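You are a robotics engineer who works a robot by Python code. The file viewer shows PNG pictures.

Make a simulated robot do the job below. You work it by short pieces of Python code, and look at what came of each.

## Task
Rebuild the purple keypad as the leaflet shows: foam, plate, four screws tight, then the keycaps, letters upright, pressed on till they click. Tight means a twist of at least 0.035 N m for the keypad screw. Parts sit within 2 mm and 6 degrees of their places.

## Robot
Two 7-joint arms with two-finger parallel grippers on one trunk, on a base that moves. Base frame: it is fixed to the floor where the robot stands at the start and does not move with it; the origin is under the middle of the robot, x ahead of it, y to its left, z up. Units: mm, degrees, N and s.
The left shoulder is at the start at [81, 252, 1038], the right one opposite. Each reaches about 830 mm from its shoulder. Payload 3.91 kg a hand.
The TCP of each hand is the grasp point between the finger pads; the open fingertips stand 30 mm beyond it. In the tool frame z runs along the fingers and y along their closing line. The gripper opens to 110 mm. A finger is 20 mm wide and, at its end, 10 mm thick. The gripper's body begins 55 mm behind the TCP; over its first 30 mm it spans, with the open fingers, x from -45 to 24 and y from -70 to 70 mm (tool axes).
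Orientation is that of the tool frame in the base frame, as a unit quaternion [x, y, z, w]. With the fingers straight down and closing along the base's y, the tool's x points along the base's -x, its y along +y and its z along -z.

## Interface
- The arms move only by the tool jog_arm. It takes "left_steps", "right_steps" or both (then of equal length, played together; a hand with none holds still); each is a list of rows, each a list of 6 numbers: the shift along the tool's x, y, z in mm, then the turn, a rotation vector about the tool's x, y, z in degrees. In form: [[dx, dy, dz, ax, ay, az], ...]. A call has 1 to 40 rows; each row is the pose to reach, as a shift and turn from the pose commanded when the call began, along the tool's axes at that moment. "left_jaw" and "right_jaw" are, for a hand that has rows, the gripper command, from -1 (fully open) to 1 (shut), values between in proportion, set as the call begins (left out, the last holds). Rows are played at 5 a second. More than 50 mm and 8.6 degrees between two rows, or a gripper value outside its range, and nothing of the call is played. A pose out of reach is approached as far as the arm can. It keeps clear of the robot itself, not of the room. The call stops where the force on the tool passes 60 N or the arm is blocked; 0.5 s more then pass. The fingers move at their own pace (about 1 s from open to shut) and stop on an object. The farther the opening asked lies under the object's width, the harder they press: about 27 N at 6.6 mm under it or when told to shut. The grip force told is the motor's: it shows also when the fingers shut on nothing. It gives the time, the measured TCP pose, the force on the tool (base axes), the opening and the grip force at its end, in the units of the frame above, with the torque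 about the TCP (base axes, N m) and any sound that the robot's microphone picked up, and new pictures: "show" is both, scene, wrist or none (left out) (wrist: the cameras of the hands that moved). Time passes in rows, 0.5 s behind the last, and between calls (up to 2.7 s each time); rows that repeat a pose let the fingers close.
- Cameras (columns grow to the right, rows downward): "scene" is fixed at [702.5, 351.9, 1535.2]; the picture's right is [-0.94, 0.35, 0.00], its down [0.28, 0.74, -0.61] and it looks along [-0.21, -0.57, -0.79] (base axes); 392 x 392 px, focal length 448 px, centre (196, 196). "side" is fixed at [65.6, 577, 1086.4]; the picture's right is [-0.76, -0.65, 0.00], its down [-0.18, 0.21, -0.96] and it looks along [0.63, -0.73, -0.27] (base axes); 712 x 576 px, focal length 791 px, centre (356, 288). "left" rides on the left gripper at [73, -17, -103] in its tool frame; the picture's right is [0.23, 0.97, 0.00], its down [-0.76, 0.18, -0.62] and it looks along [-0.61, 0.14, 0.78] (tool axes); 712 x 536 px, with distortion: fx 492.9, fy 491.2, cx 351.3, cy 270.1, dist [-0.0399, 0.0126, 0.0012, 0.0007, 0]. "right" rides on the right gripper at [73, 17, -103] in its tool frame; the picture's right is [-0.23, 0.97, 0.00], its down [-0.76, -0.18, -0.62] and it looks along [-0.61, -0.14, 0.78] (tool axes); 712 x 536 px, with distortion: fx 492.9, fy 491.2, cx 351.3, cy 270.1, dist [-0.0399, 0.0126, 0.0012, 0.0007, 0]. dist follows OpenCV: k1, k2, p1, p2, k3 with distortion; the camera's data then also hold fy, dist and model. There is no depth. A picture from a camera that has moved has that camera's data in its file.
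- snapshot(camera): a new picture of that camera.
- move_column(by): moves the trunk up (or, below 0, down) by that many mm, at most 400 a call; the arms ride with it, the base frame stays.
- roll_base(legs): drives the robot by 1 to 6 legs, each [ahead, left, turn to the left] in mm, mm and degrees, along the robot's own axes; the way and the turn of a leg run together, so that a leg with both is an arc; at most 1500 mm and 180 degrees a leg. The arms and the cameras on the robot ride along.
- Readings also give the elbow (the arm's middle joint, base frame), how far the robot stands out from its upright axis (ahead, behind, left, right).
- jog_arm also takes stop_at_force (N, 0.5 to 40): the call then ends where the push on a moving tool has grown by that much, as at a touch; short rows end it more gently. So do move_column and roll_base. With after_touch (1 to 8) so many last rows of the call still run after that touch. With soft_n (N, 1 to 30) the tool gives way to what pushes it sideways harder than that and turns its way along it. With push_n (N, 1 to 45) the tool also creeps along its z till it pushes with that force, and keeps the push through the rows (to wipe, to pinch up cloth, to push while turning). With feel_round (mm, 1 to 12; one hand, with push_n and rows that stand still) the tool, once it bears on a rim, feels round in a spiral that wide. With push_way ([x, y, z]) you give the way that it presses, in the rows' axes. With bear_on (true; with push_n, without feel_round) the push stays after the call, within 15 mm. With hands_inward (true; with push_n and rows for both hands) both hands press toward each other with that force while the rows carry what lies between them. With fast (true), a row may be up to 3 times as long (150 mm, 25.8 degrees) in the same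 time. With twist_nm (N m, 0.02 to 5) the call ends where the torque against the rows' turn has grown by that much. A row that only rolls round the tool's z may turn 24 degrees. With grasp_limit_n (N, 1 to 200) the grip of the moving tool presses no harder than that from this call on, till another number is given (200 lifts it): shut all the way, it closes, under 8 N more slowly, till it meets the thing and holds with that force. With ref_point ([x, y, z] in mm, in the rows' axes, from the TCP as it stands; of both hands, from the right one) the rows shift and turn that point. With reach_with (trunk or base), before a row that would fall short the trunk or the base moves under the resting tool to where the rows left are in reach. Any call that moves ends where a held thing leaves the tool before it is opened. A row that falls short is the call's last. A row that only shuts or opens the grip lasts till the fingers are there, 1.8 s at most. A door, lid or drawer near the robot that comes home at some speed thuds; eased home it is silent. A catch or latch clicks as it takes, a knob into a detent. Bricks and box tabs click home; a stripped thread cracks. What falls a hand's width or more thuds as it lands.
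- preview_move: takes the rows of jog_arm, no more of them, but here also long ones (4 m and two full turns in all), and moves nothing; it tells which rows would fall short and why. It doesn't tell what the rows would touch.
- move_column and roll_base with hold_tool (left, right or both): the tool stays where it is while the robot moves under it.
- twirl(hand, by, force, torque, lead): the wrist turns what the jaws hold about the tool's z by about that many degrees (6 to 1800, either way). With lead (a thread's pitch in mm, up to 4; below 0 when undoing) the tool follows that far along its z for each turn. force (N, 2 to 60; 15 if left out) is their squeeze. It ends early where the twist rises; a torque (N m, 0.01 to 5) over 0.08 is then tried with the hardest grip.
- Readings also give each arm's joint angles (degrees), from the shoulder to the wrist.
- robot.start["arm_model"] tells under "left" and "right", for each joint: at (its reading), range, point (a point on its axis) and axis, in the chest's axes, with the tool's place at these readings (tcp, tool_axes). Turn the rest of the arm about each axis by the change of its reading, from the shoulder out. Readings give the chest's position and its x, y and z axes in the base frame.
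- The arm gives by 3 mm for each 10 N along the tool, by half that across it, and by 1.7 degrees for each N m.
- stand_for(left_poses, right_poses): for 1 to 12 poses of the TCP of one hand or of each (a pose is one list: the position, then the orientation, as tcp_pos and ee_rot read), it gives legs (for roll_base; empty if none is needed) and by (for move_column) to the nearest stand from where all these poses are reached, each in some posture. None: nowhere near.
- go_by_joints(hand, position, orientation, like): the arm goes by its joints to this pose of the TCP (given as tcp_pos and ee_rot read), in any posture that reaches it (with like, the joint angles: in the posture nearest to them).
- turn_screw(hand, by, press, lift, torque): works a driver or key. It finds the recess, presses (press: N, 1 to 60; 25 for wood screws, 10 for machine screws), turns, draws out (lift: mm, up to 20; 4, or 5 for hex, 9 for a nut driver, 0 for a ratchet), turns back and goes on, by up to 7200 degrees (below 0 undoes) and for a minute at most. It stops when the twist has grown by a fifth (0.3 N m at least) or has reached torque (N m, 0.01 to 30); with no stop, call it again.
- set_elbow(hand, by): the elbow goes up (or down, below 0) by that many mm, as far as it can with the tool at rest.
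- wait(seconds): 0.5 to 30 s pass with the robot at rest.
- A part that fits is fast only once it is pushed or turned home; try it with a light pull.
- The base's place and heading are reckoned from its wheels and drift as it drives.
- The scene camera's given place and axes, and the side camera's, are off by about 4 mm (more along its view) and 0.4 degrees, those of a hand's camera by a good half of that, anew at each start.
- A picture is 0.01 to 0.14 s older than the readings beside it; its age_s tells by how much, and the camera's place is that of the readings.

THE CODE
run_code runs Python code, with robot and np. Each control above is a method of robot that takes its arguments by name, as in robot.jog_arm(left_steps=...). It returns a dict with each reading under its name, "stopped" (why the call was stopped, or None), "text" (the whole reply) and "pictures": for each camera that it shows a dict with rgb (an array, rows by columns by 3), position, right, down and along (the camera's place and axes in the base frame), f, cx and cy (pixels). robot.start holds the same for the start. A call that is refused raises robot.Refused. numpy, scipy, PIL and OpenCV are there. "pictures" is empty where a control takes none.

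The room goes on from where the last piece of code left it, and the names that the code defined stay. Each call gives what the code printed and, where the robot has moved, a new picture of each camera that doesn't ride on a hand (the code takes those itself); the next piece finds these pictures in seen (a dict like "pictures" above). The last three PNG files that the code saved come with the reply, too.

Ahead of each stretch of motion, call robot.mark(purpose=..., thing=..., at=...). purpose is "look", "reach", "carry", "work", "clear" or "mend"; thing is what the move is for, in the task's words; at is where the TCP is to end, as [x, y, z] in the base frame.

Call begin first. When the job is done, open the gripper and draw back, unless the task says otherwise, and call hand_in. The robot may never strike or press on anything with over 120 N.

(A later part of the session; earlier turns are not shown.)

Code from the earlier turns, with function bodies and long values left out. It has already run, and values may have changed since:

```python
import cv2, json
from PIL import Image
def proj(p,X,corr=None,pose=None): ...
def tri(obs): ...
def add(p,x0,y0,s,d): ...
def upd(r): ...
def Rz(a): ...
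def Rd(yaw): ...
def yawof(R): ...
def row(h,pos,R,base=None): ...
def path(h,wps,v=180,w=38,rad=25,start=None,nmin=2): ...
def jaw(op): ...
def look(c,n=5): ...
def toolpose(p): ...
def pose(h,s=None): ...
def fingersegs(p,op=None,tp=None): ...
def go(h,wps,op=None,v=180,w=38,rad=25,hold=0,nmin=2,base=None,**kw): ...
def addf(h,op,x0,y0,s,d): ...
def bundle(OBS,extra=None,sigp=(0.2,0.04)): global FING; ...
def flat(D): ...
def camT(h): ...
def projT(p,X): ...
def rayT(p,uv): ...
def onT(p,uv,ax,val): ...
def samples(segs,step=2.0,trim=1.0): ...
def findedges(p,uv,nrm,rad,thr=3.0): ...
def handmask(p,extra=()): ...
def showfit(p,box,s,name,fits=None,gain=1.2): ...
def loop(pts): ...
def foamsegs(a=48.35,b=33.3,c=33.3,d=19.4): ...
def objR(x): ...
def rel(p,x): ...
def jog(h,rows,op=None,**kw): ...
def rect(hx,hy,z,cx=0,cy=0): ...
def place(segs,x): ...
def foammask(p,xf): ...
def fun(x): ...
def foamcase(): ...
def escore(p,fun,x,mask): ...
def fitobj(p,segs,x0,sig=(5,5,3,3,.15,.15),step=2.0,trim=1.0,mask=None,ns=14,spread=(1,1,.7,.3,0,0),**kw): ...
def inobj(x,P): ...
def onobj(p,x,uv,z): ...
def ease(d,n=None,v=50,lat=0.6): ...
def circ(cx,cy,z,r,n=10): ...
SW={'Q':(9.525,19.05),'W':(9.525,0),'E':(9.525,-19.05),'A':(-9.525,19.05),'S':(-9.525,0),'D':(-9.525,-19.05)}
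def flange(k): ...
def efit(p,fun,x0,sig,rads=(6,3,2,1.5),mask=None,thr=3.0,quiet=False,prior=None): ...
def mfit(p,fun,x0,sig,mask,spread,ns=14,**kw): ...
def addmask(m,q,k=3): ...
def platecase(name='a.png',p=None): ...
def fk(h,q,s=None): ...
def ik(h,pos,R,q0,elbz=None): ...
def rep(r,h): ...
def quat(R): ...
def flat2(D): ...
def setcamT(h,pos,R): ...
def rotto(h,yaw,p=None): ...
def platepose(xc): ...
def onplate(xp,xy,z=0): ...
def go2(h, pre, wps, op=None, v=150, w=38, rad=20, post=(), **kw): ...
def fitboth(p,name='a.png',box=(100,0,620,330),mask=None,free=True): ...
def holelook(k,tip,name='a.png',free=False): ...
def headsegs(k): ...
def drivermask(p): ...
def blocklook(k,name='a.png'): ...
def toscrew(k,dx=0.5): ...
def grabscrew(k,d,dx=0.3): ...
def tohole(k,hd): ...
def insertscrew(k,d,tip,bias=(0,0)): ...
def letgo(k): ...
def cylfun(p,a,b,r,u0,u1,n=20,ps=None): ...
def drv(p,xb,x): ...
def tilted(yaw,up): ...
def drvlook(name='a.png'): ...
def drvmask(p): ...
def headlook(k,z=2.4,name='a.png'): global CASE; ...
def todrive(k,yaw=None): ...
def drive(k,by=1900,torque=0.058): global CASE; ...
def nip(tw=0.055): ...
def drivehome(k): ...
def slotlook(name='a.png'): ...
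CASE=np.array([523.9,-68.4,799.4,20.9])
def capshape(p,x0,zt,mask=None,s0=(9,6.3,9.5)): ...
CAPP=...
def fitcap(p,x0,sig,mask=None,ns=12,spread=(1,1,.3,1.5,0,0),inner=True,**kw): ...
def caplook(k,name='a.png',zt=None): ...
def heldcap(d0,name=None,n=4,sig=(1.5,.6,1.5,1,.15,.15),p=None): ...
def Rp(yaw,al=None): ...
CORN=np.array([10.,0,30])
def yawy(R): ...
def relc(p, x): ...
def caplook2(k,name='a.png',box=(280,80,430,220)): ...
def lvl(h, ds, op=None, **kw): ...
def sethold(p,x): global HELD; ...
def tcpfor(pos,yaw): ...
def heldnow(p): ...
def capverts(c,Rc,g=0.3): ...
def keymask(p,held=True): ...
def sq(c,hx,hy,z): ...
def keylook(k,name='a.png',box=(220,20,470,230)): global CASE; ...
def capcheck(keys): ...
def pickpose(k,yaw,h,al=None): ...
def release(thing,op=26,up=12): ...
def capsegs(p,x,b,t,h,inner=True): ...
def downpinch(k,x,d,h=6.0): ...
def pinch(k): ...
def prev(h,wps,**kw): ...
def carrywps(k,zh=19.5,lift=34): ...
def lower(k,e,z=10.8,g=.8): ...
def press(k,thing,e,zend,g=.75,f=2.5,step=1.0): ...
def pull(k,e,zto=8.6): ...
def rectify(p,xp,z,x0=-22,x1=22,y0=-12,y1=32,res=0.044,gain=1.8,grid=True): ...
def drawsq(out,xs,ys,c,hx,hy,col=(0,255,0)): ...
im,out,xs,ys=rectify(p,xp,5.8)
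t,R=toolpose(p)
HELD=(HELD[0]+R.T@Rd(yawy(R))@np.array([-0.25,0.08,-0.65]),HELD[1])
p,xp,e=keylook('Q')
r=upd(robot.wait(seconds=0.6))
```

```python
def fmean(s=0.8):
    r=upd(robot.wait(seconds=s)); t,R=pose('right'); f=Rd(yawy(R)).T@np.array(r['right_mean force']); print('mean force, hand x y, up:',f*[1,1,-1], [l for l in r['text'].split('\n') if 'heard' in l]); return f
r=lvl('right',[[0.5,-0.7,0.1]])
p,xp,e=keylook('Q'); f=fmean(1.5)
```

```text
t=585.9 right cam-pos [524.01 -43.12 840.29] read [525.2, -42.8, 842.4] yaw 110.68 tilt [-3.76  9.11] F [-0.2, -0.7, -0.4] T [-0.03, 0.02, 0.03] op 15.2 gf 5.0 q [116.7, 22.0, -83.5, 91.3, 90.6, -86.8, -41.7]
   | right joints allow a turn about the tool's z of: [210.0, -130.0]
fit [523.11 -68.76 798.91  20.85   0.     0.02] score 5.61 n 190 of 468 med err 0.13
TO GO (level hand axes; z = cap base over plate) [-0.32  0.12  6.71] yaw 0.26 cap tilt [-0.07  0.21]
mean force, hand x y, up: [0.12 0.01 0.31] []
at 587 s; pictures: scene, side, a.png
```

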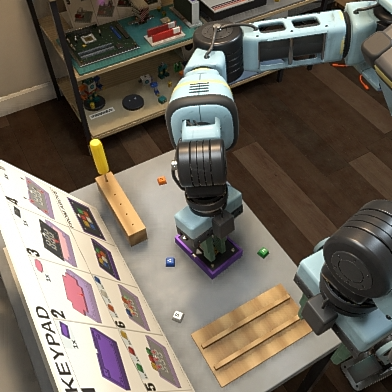

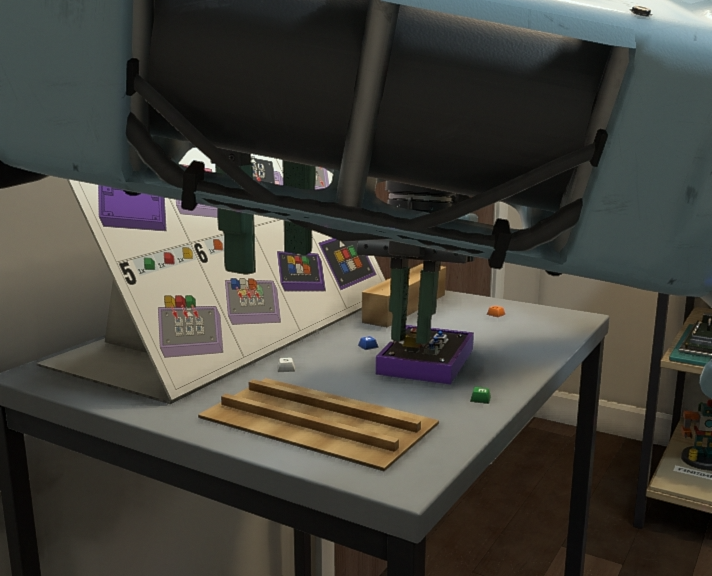

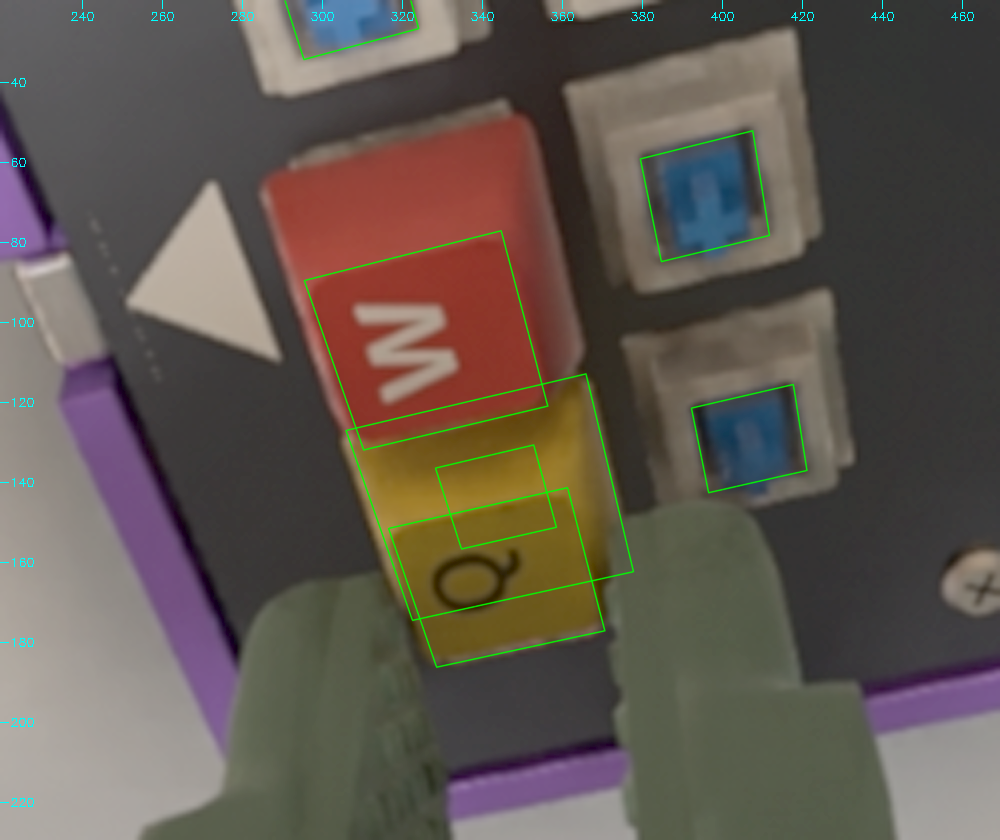

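```python
r=lvl('right',[[0,0,z] for z in (1.0,2.0,3.0,3.8,4.6,5.4,6.2,7.0)],stop_at_force=7)
p,xp,e=keylook('Q')
```

```text
t=589.2 right cam-pos [523.42 -43.02 836.24] read [523.6, -42.3, 838.2] yaw 110.66 tilt [-3.58  9.23] F [-1.0, -0.8, 5.4] T [-0.03, 0.04, -0.02] op 15.2 gf 4.8 q [116.2, 22.0, -83.7, 91.3, 90.1, -86.4, -41.8]
   | right joints allow a turn about the tool's z of: [210.0, -130.0]
   | heard: snap, click
fit [522.87 -68.65 799.03  20.85   0.06   0.  ] score 5.63 n 193 of 468 med err 0.13
TO GO (level hand axes; z = cap base over plate) [-0.18 -0.07  2.51] yaw 0.29 cap tilt [-0.25  0.09]
at 589 s; pictures: scene, side, a.png
```

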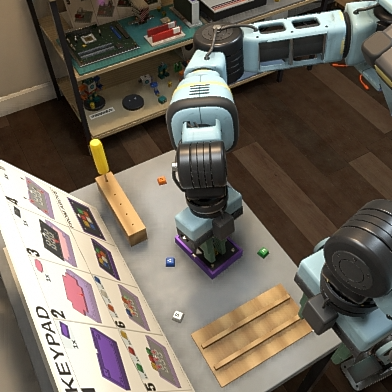

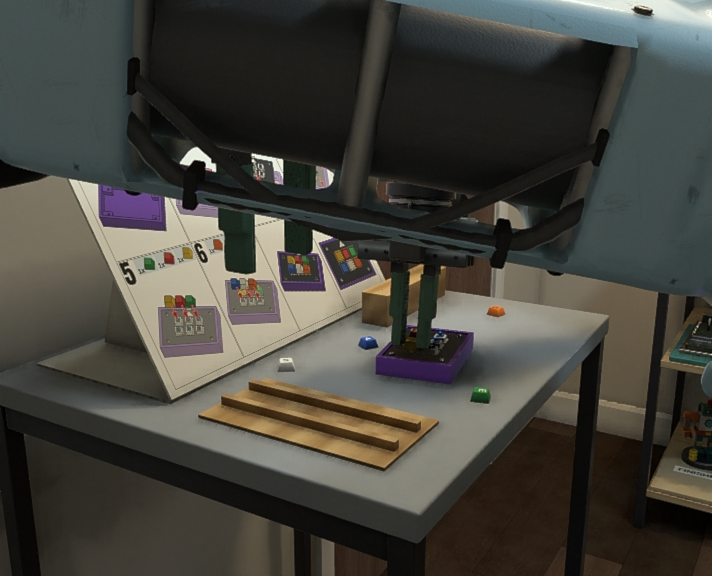

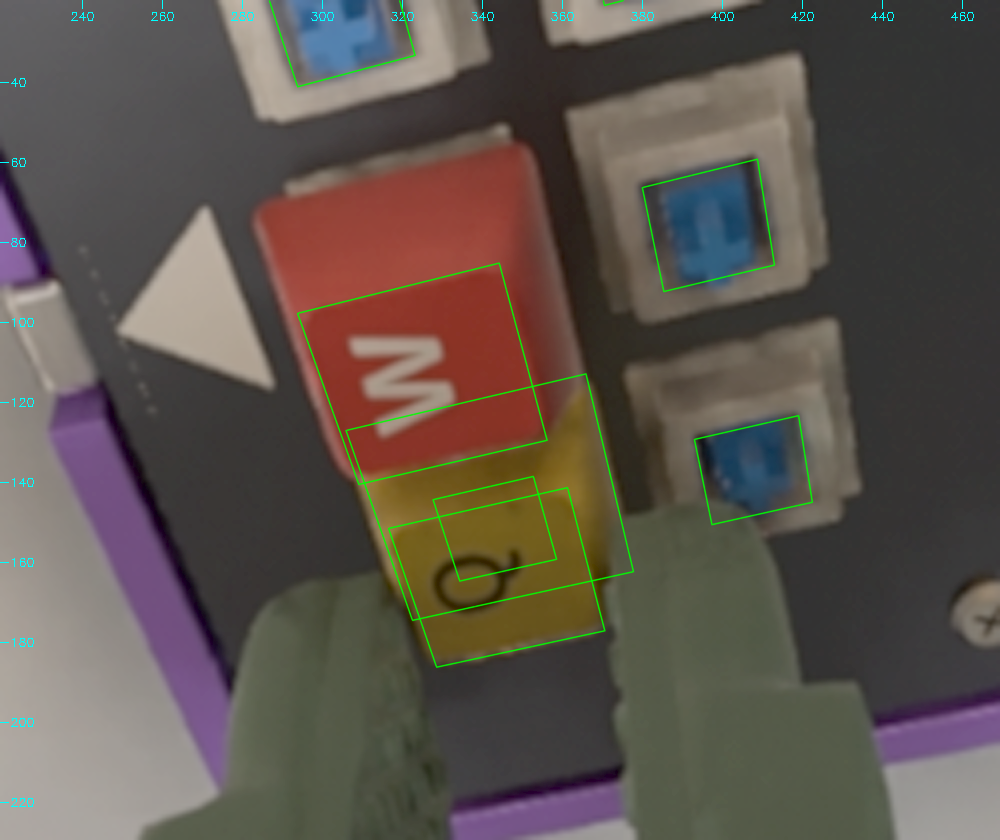

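```python
r=lvl('right',[[0,0,-z] for z in (2.5,4.5,6,6.8,7.4,8.0)])
p,xp,e=keylook('Q'); f=fmean(0.6)
```

```text
t=590.5 right cam-pos [523.74 -41.87 841.61] read [525.3, -43.2, 842.2] yaw 111.03 tilt [-4.02  9.31] F [-2.1, -0.1, -0.7] T [0.01, 0.08, -0.04] op 15.2 gf 5.2 q [116.5, 21.9, -83.3, 91.0, 90.8, -87.0, -42.3]
   | right joints allow a turn about the tool's z of: [210.0, -130.0]
fit [522.87 -67.34 800.24  20.62   0.02  -0.02] score 5.53 n 190 of 468 med err 0.13
TO GO (level hand axes; z = cap base over plate) [-0.26 -0.09  6.66] yaw -0.31 cap tilt [ 0.14 -0.01]
mean force, hand x y, up: [-1.18  1.39 -0.77] []
at 591 s; pictures: scene, side, a.png
```

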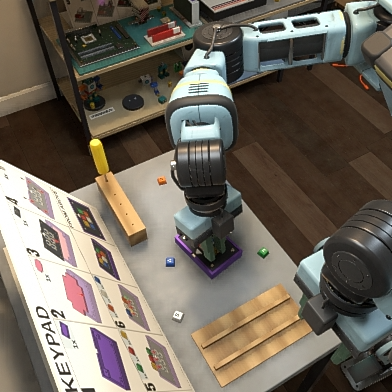

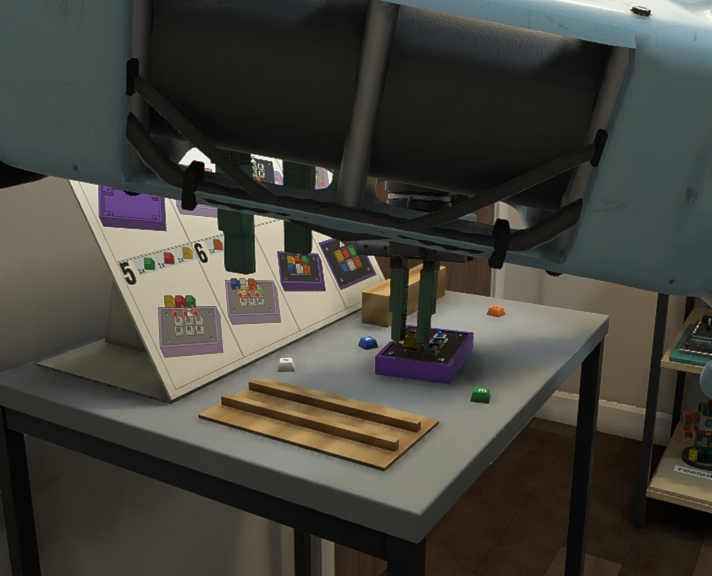

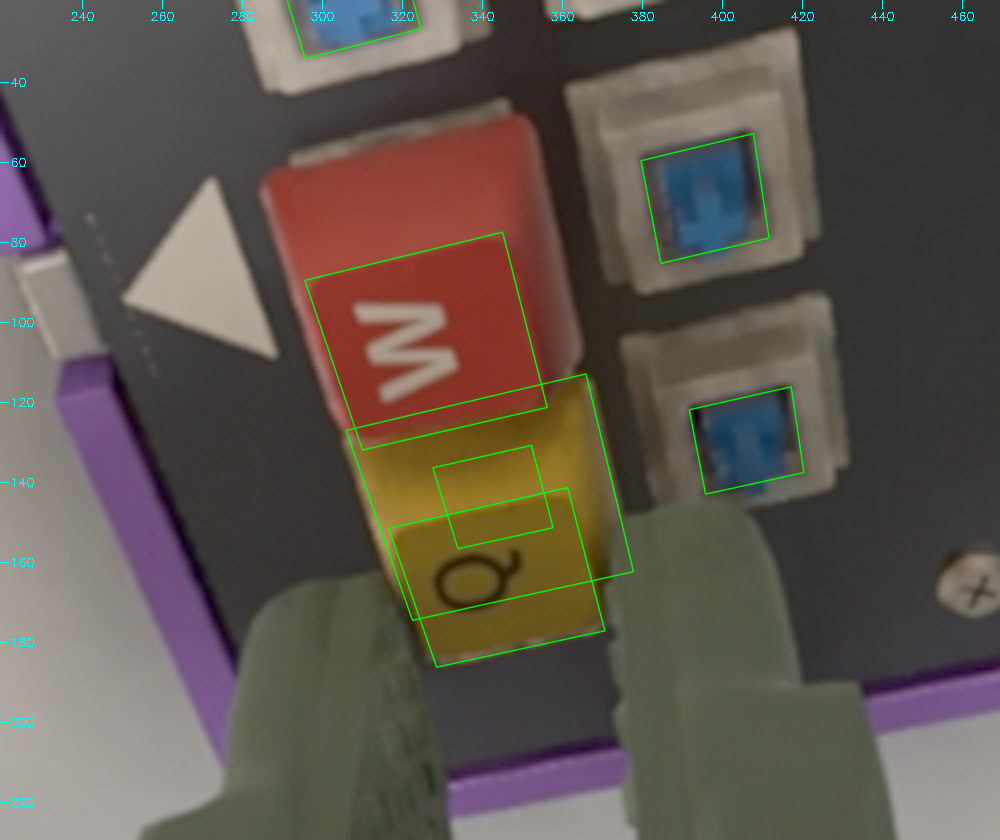

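```python
DONE=['W','Q']
release('yellow keycap Q',up=14)
tt,RR=pickpose('E',114.9,6.0)
robot.mark(purpose='reach',thing='green keycap E',at=tt.tolist())
r=go('right',[(*(tt+[10,-2,36]),RR),(*(tt+[0,0,7]),RR)],v=150,rad=22)
p,x,d=caplook2('E',box=(270,60,420,200))
```

```text
t=592.4 right cam-pos [524.66 -42.98 856.79] read [526.6, -43.7, 856.3] yaw 111.15 tilt [-3.91  9.19] F [-0.5, -0.4, -0.2] T [-0.01, 0.03, 0.0] op 26.2 gf 0.0 q [117.6, 21.7, -82.3, 90.8, 91.8, -88.4, -42.1]
   | right joints allow a turn about the tool's z of: [210.0, -130.0]
t=594.1 right cam-pos [426.92 -16.85 823.98] read [427.6, -17.4, 824.1] yaw 114.68 tilt [-4.06  8.96] F [-0.5, 0.0, 0.7] T [-0.01, 0.0, 0.0] op 26.2 gf 0.2 q [114.0, 22.6, -85.6, 110.1, 86.8, -85.0, -27.7]
   | right joints allow a turn about the tool's z of: [200.0, -140.0]
fit [ 427.75  -23.02  779.17 -154.52    0.04   -0.08] score 3.80 n 149 of 149 med err 0.49
cap base from pinch point [ 1.25  1.85 13.53  0.8 ]
at 594 s; pictures: scene, side, a.png
```

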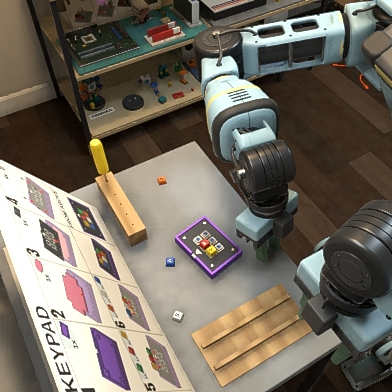

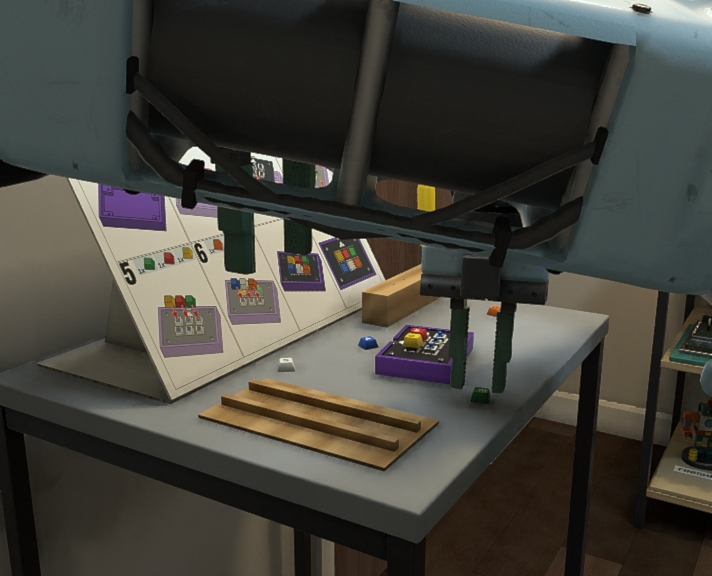

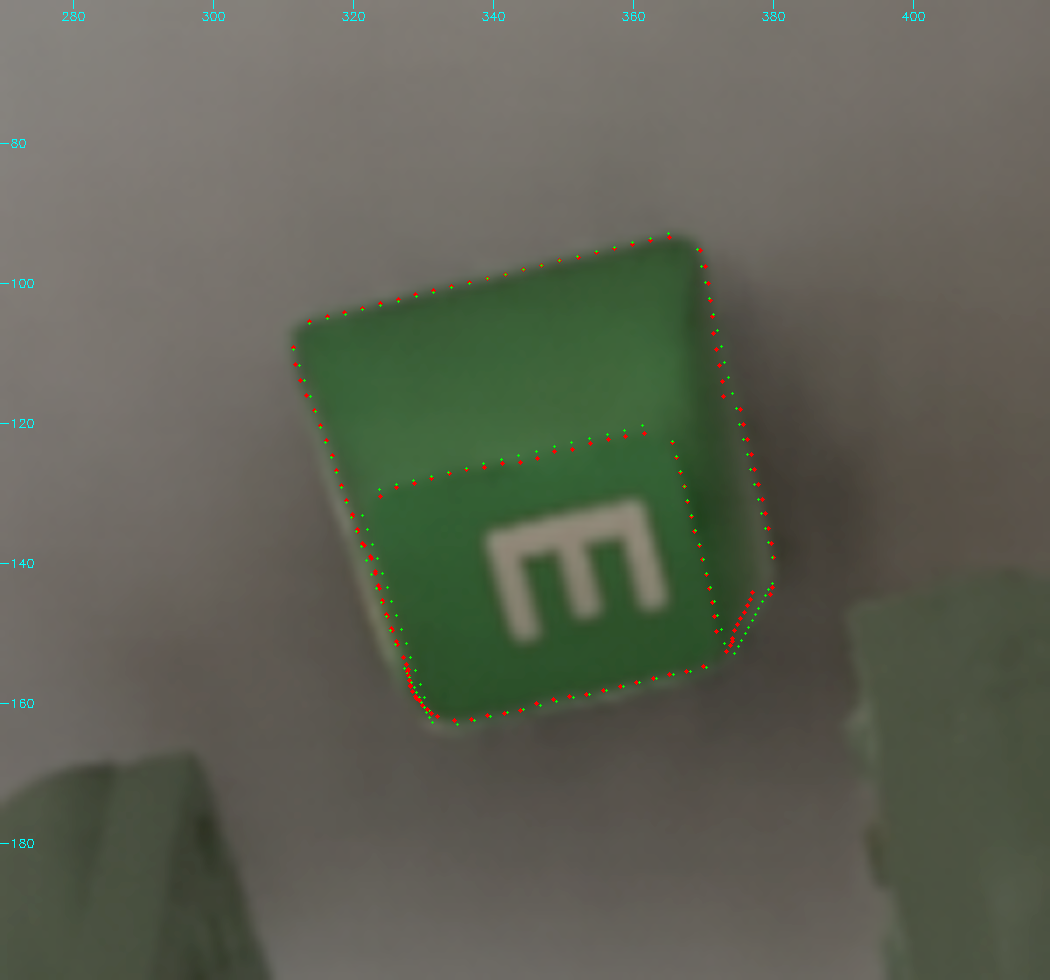

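```python
def downpinch(k,x,d,h=6.0,tol=1.3):
    CAPP[k]=(x[0],x[1],x[3]); dz=d[2]-h
    lvl('right',[[d[0]*.6,d[1]*.6,dz*.35,d[3]*.5],[d[0]*.85,d[1]*.85,dz*.8,d[3]*.7],[d[0]*.85,d[1]*.85,dz,d[3]*.7]])
    p,x,d=caplook2(k); CAPP[k]=(x[0],x[1],x[3])
    if abs(d[0])<1.6 and abs(d[1])<2 and abs(d[2]-h)<tol and abs(d[3])<1.5:
        t,R=pose('right'); c=np.array(x[:3])-R[:,1]*(d[1]-0.3); CAPP[k]=(c[0],c[1],x[3])
        p,x,d=pinch(k)
    return p,x,d
p,x,d=downpinch('E',x,d)
```

```text
t=595.1 right cam-pos [423.57 -18.35 815.24] read [424.7, -19.5, 815.2] yaw 115.13 tilt [-4.09  8.92] F [0.2, 0.7, -0.5] T [0.01, -0.01, 0.0] op 26.2 gf 0.1 q [113.2, 22.9, -86.2, 110.4, 85.8, -84.4, -28.2]
   | right joints allow a turn about the tool's z of: [200.0, -140.0]
fit [ 426.26  -23.34  779.56 -155.12    0.04   -0.05] score 3.29 n 147 of 149 med err 0.46
cap base from pinch point [ 0.95 -0.27  4.42 -0.25]
at 595 s; pictures: scene, side, a.png
```

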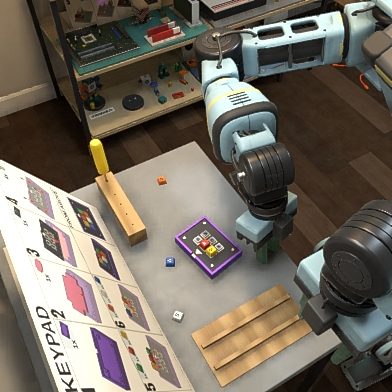

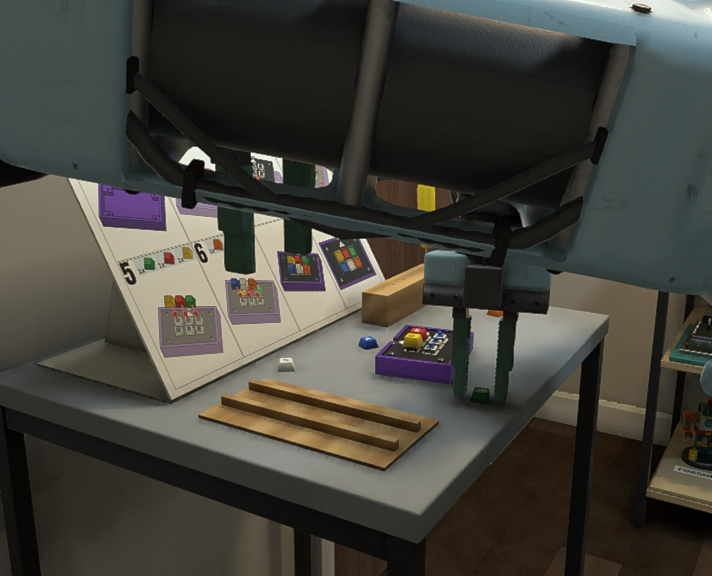

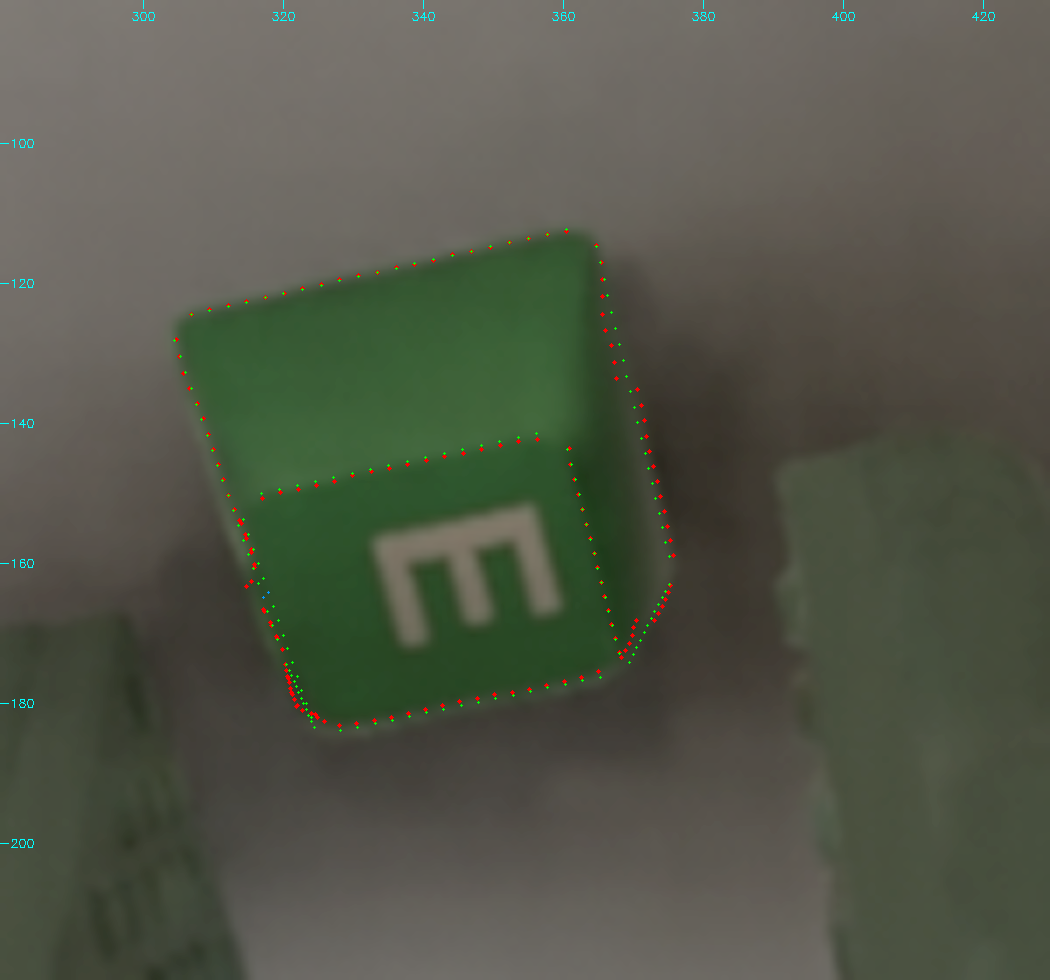

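```python
lvl('right',[[0.7,0,-1.3,0]])
p,x,d=caplook2('E'); CAPP['E']=(x[0],x[1],x[3]); d0=d
if abs(d[0])<1.5 and 4.9<d[2]<7: p,x,d=pinch('E')
```

```text
t=595.5 right cam-pos [423.96 -19.24 816.13] read [426.3, -20.3, 816.2] yaw 115.26 tilt [-4.18  8.94] F [0.6, 0.2, -0.5] T [0.0, 0.01, 0.03] op 26.2 gf 0.2 q [113.3, 23.0, -86.1, 110.6, 85.9, -84.5, -28.2]
   | right joints allow a turn about the tool's z of: [200.0, -140.0]
fit [ 427.    -23.47  779.85 -154.85    0.04   -0.05] score 3.41 n 143 of 149 med err 0.34
cap base from pinch point [ 0.45 -0.93  5.01 -0.11]
t=597.2 right cam-pos [423.97 -19.35 816.32] read [426.3, -20.4, 816.4] yaw 115.26 tilt [-4.18  8.94] F [-0.5, -0.7, -0.1] T [0.01, 0.02, -0.05] op 14.7 gf 5.7 q [113.3, 23.0, -86.1, 110.6, 85.9, -84.5, -28.1]
   | right_mean force: [-0.06, -0.01, 0.0]
   | right joints allow a turn about the tool's z of: [200.0, -140.0]
fit [ 425.82  -23.61  779.19 -155.      0.05   -0.03] score 3.82 n 85 of 149 med err 0.22
cap base from pinch point [-0.04  0.17  5.86 -0.26]
at 597 s; pictures: scene, side, a.png, b.png
```

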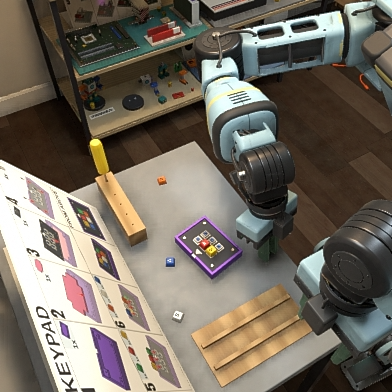

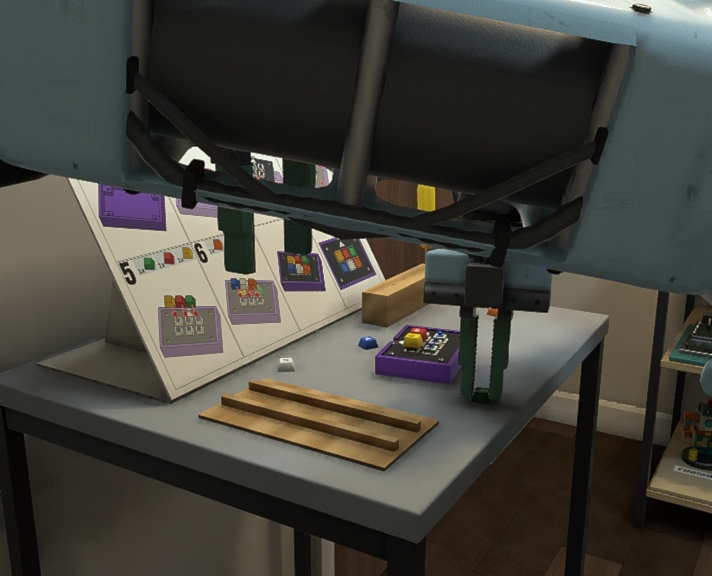

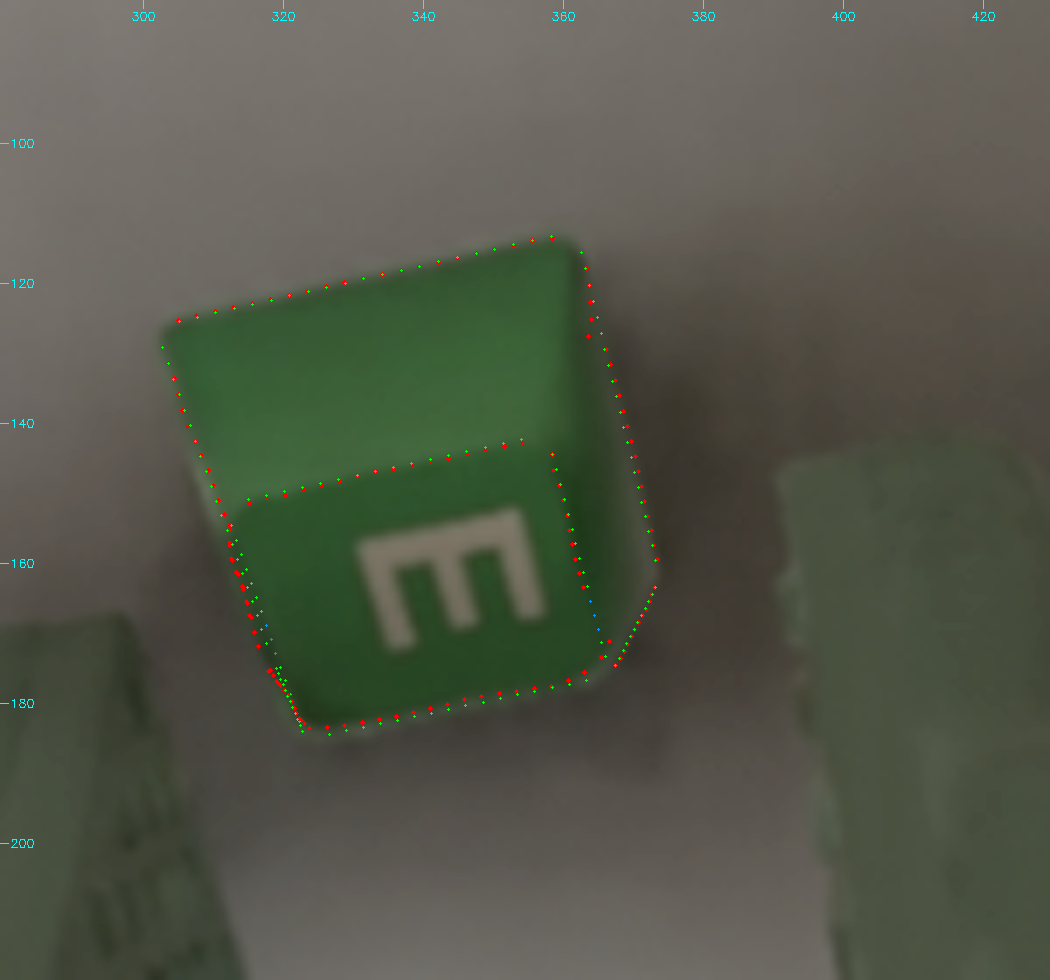

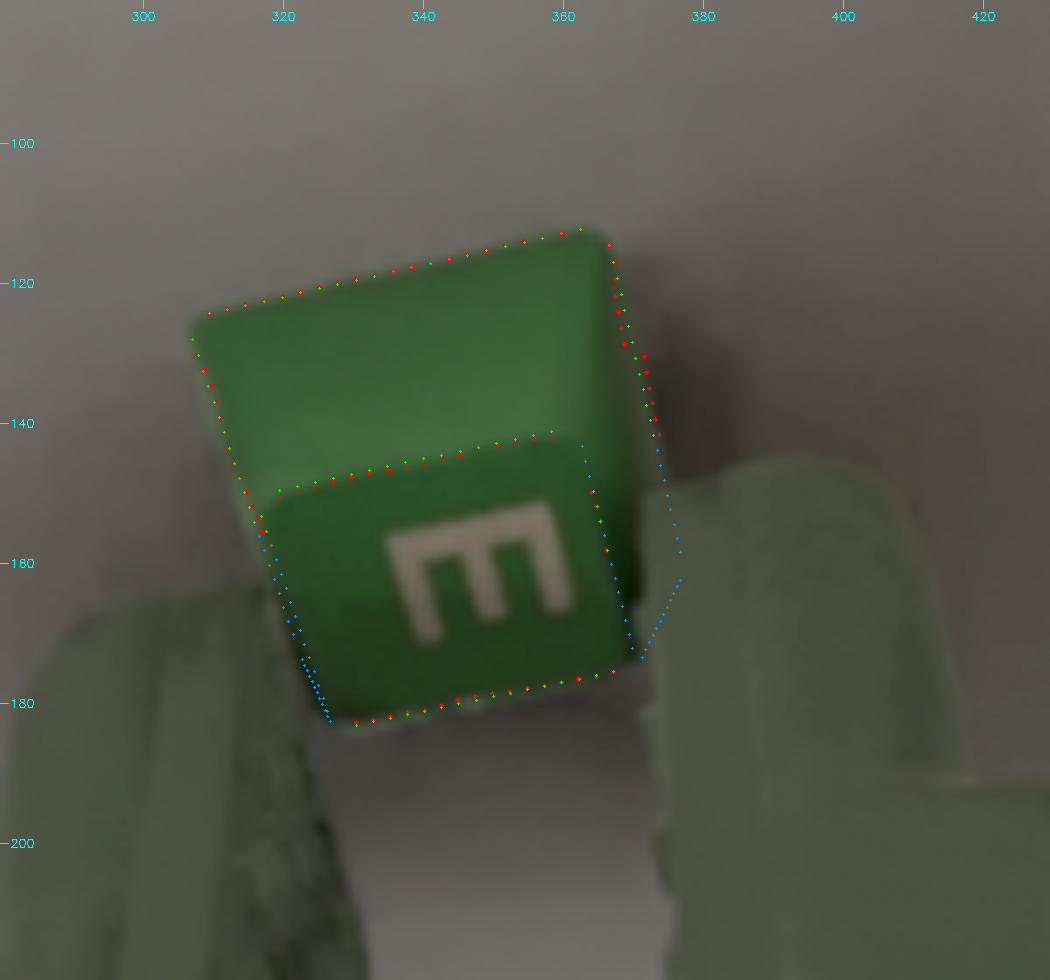

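```python
def setrel(p,d,yaw):
    t,R=toolpose(p); sethold(p,np.r_[t+R@CORN+Rd(yawy(R))@np.array(d[:3],float),yaw])
def carrywps(k,zh=15,ztop=27,dy=None):
    xp=platepose(CASE); tt,RR=tcpfor(onplate(xp,SW[k],zh),xp[3]); t,R=pose('right')
    d0=(yawy(RR)-yawy(R)+180)%360-180
    dy=d0 if dy is None else d0+360*round((dy-d0)/360)
    hz=(tt-t)*[1,1,0]; L=np.linalg.norm(hz); up=tt[2]+ztop-zh-t[2]; f=up/(up+L)*.85
    a=t+hz*0.08+[0,0,up]; b=tt+[0,0,ztop-zh]
    return [(*a,Rz(dy*f)@R),(*(a+b)/2,Rz(dy*(1+f)/2)@R),(*b,RR),(*tt,RR)],tt
setrel(p,[-0.1,0.17,5.9],-154.9)
wps,tt=carrywps('E',dy=-184); r=prev('right',wps,v=150,rad=20)
if 'every row is in reach' in r['text']:
    robot.mark(purpose='carry',thing='green keycap E',at=(tt-[0,0,8]).tolist())
    r=go2('right',[2],wps,v=150,w=40,rad=20)
    p,xp,e=keylook('E')
```

```text
preview: right hand would fall short: row 26, 27 (row 26: joint 7 at its end (1 is at the shoulder); short by 1.0 mm and 52.0 degrees; another posture of the arm reaches the last pose; with reach_with the robot looks for a place from which the rows are in reach)
at 597 s; pictures: scene, side
```

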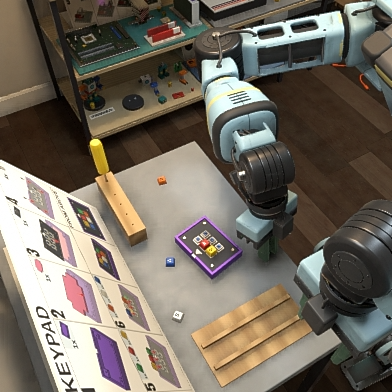

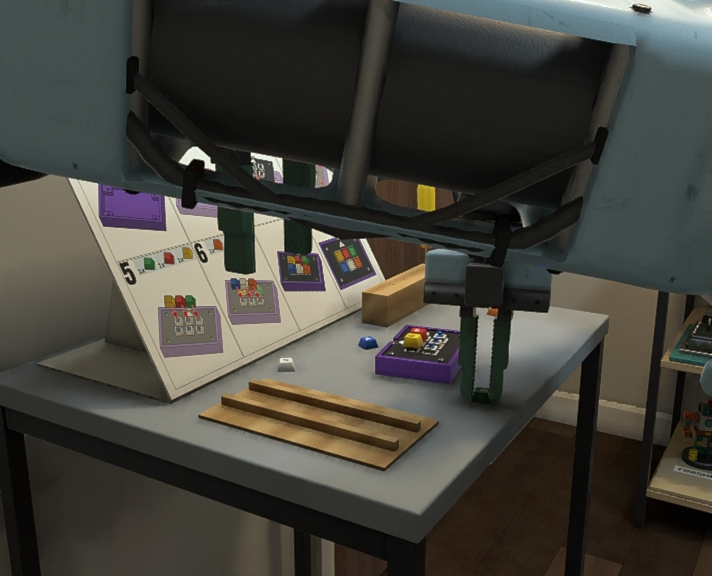

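```python
def unwrap(rows):
    out=[list(rows[0])]
    for r in rows[1:]:
        v=np.array(r[3:]); n=np.linalg.norm(v)
        if n>90:
            w=v-360*v/n
            if np.linalg.norm(w-out[-1][3:])<np.linalg.norm(v-out[-1][3:]): v=w
        out.append([float(a) for a in [*r[:3],*v]])
    return out
def planrows(h,pre,wps,v=150,w=38,rad=20):
    b=pose(h); P=[(b[0]+[0,0,z],b[1]) for z in pre]; P+=path(h,wps,v,w,rad,start=P[-1] if P else b)
    return unwrap([row(h,p,R,b) for p,R in P])
def okrows(rows):
    r=robot.preview_move(right_steps=rows); print('preview:',len(rows),r['text'][:400]); return 'every row is in reach' in r['text']
rows=planrows('right',[2],wps,w=40); print(np.round(rows[-5:],1))
if okrows(rows):
    robot.mark(purpose='carry',thing='green keycap E',at=(tt-[0,0,8]).tolist())
    r=jog('right',rows)
    p,xp,e=keylook('E')
```

```text
[[ 85.8 -66.5 -62.2  28.2   0.1 161.3]
 [ 91.2 -70.3 -63.1  29.5   0.1 169. ]
 [ 96.5 -74.  -63.9  30.9   0.1 176.7]
 [ 99.7 -76.  -62.2  31.7   0.1 181.5]
 [102.  -76.5 -52.8  31.7   0.1 181.5]]
preview: 27 every row is in reach
t=603.0 right cam-pos [539.57 -86.24 849.77] read [540.2, -88.7, 850.6] yaw -68.90 tilt [ 3.46 -9.32] F [0.4, -0.3, 1.1] T [0.0, -0.01, -0.02] op 14.7 gf 5.4 q [119.2, 20.0, -85.6, 91.5, 79.9, -100.8, 139.4]
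   | right joints allow a turn about the tool's z of: [30.0, -310.0]
fit [524.06 -67.69 799.36  20.34  -0.09   0.02] score 6.15 n 203 of 468 med err 0.39
TO GO (level hand axes; z = cap base over plate) [-0.51  1.43 14.8 ] yaw -0.38 cap tilt [0.06 0.11]
at 603 s; pictures: scene, side, a.png
```

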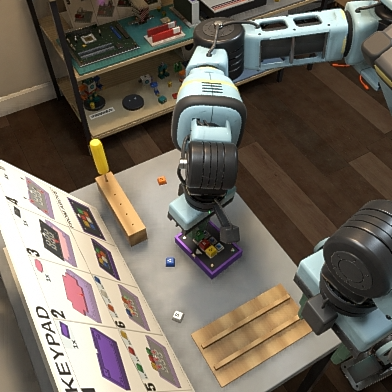

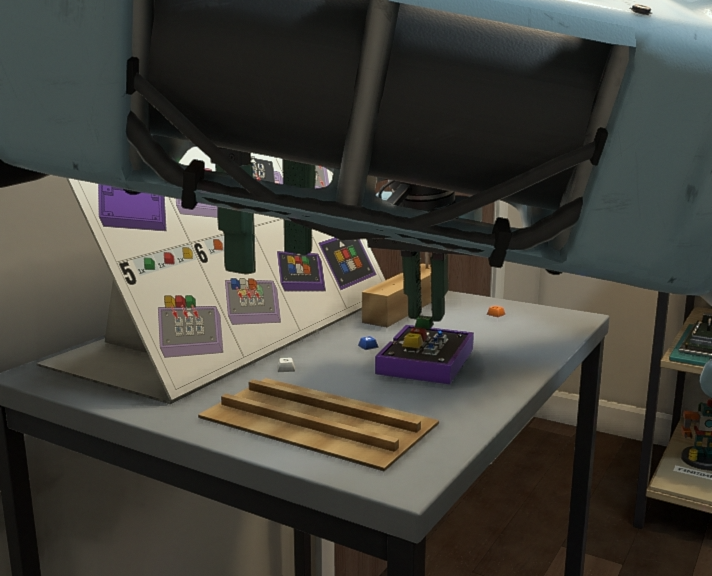

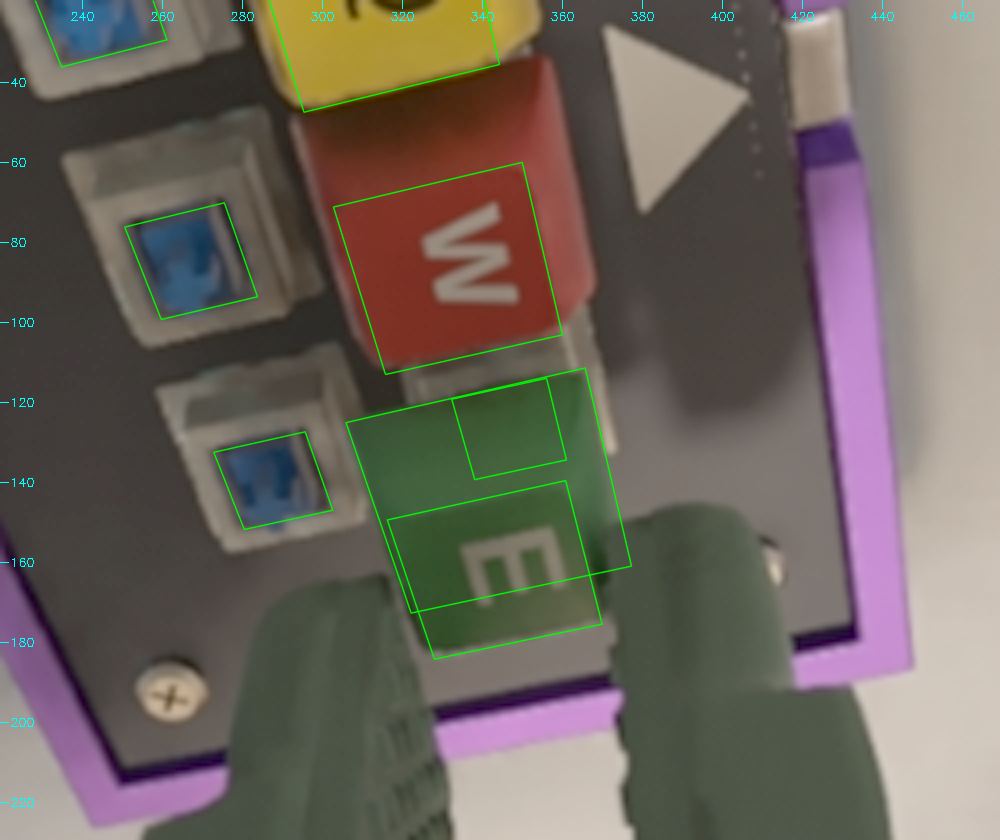

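```python
p,xp,e=lower('E',e+[.2,0,0,0],z=10.5)
if np.abs(e[:2]).max()<1.0:
    p,xp,e=lower('E',e+[.15,0,0,0],z=7.0,g=.6); f=fmean(0.8)
```

```text
t=603.7 right cam-pos [541.51 -86.5  846.76] read [542.8, -87.9, 847.5] yaw -69.44 tilt [ 3.3 -9.3] F [-0.1, 0.7, -0.4] T [0.01, 0.02, -0.02] op 14.7 gf 5.5 q [118.8, 19.9, -85.7, 90.9, 79.5, -100.5, 139.5]
   | right joints allow a turn about the tool's z of: [30.0, -310.0]
fit [523.9  -67.77 800.37  20.3   -0.07   0.01] score 6.13 n 202 of 468 med err 0.14
TO GO (level hand axes; z = cap base over plate) [ 0.36 -0.51 10.8 ] yaw 0.12 cap tilt [0.13 0.05]
t=604.4 right cam-pos [541.63 -87.06 842.96] read [542.5, -86.4, 844.5] yaw -69.34 tilt [ 3.36 -9.35] F [0.1, -1.5, 0.4] T [-0.01, 0.01, 0.02] op 14.7 gf 5.6 q [118.5, 19.7, -85.8, 90.8, 79.2, -100.4, 139.7]
   | right joints allow a turn about the tool's z of: [30.0, -310.0]
fit [524.49 -69.45 799.77  20.41  -0.07   0.  ] score 5.96 n 207 of 468 med err 0.15
TO GO (level hand axes; z = cap base over plate) [-0.8  -0.43  7.59] yaw 0.13 cap tilt [0.08 0.1 ]
mean force, hand x y, up: [-0.55  0.06  0.18] []
at 605 s; pictures: scene, side, a.png
```

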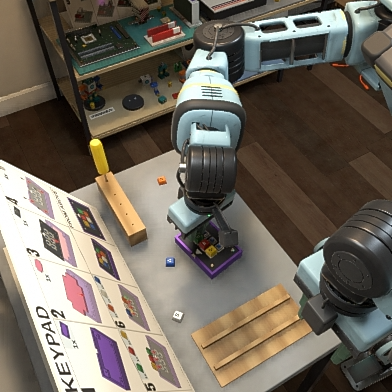

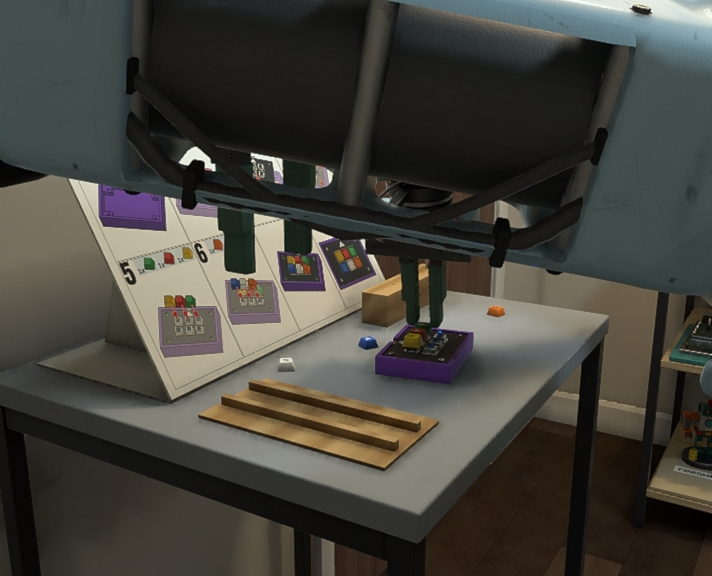

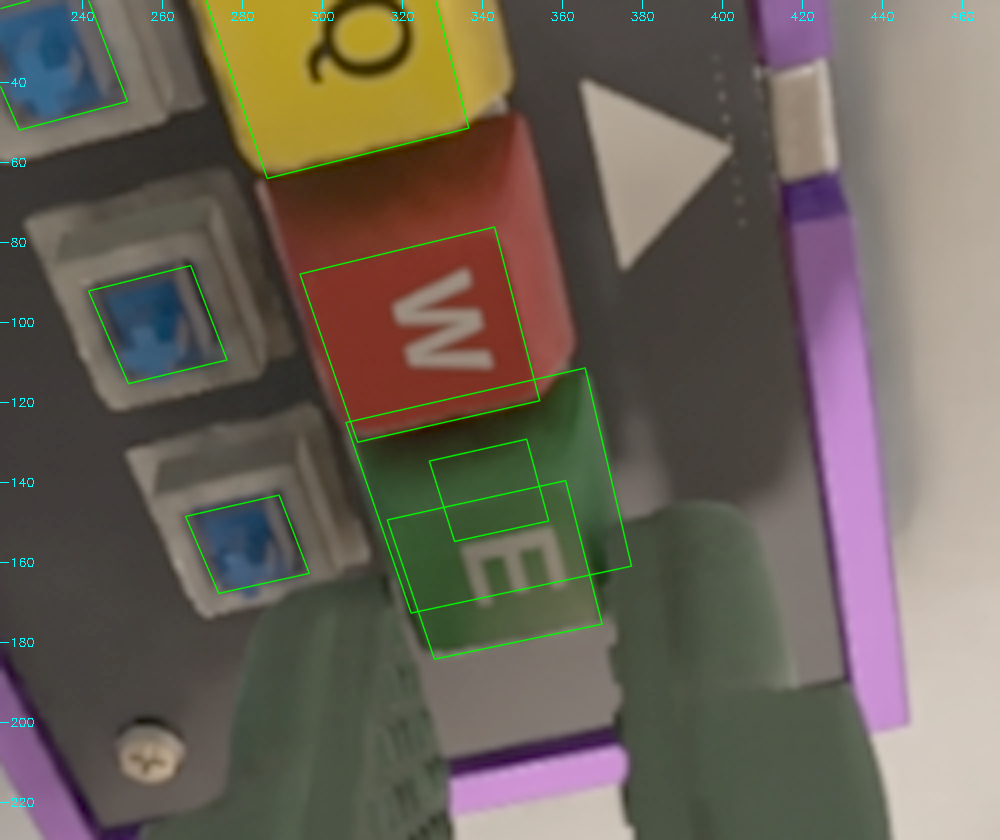

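```python
def presshome(k,thing,e):
    t,R=pose('right'); robot.mark(purpose='work',thing=thing,at=(t-[0,0,e[2]-2.3]).tolist())
    dz=e[2]+0.2; n=int(np.ceil(dz/1.0))
    r=lvl('right',[[0,0,dz*(i+1)/n] for i in range(n)],stop_at_force=7)
    return (r,)+keylook(k)
lvl('right',[[-0.5,-0.25,0.6]])
p,xp,e=keylook('E'); f=fmean(0.8)
if np.abs(e[:2]).max()<0.4 and np.abs(f[:2]).max()<0.45:
    r,p,xp,e=presshome('E','green keycap E',e)
```

```text
t=605.5 right cam-pos [540.23 -86.1  841.9 ] read [541.6, -87.3, 842.4] yaw -69.33 tilt [ 3.34 -9.38] F [0.0, -0.4, -1.0] T [-0.04, 0.03, 0.0] op 14.7 gf 5.1 q [118.4, 19.7, -85.9, 90.9, 79.2, -100.3, 139.7]
   | right joints allow a turn about the tool's z of: [30.0, -310.0]
fit [523.23 -68.54 799.48  20.4   -0.09   0.01] score 5.94 n 204 of 468 med err 0.15
TO GO (level hand axes; z = cap base over plate) [-0.88 -0.3   6.81] yaw 0.11 cap tilt [0.11 0.13]
mean force, hand x y, up: [-0.37 -0.27  0.25] []
at 606 s; pictures: scene, side, a.png
```

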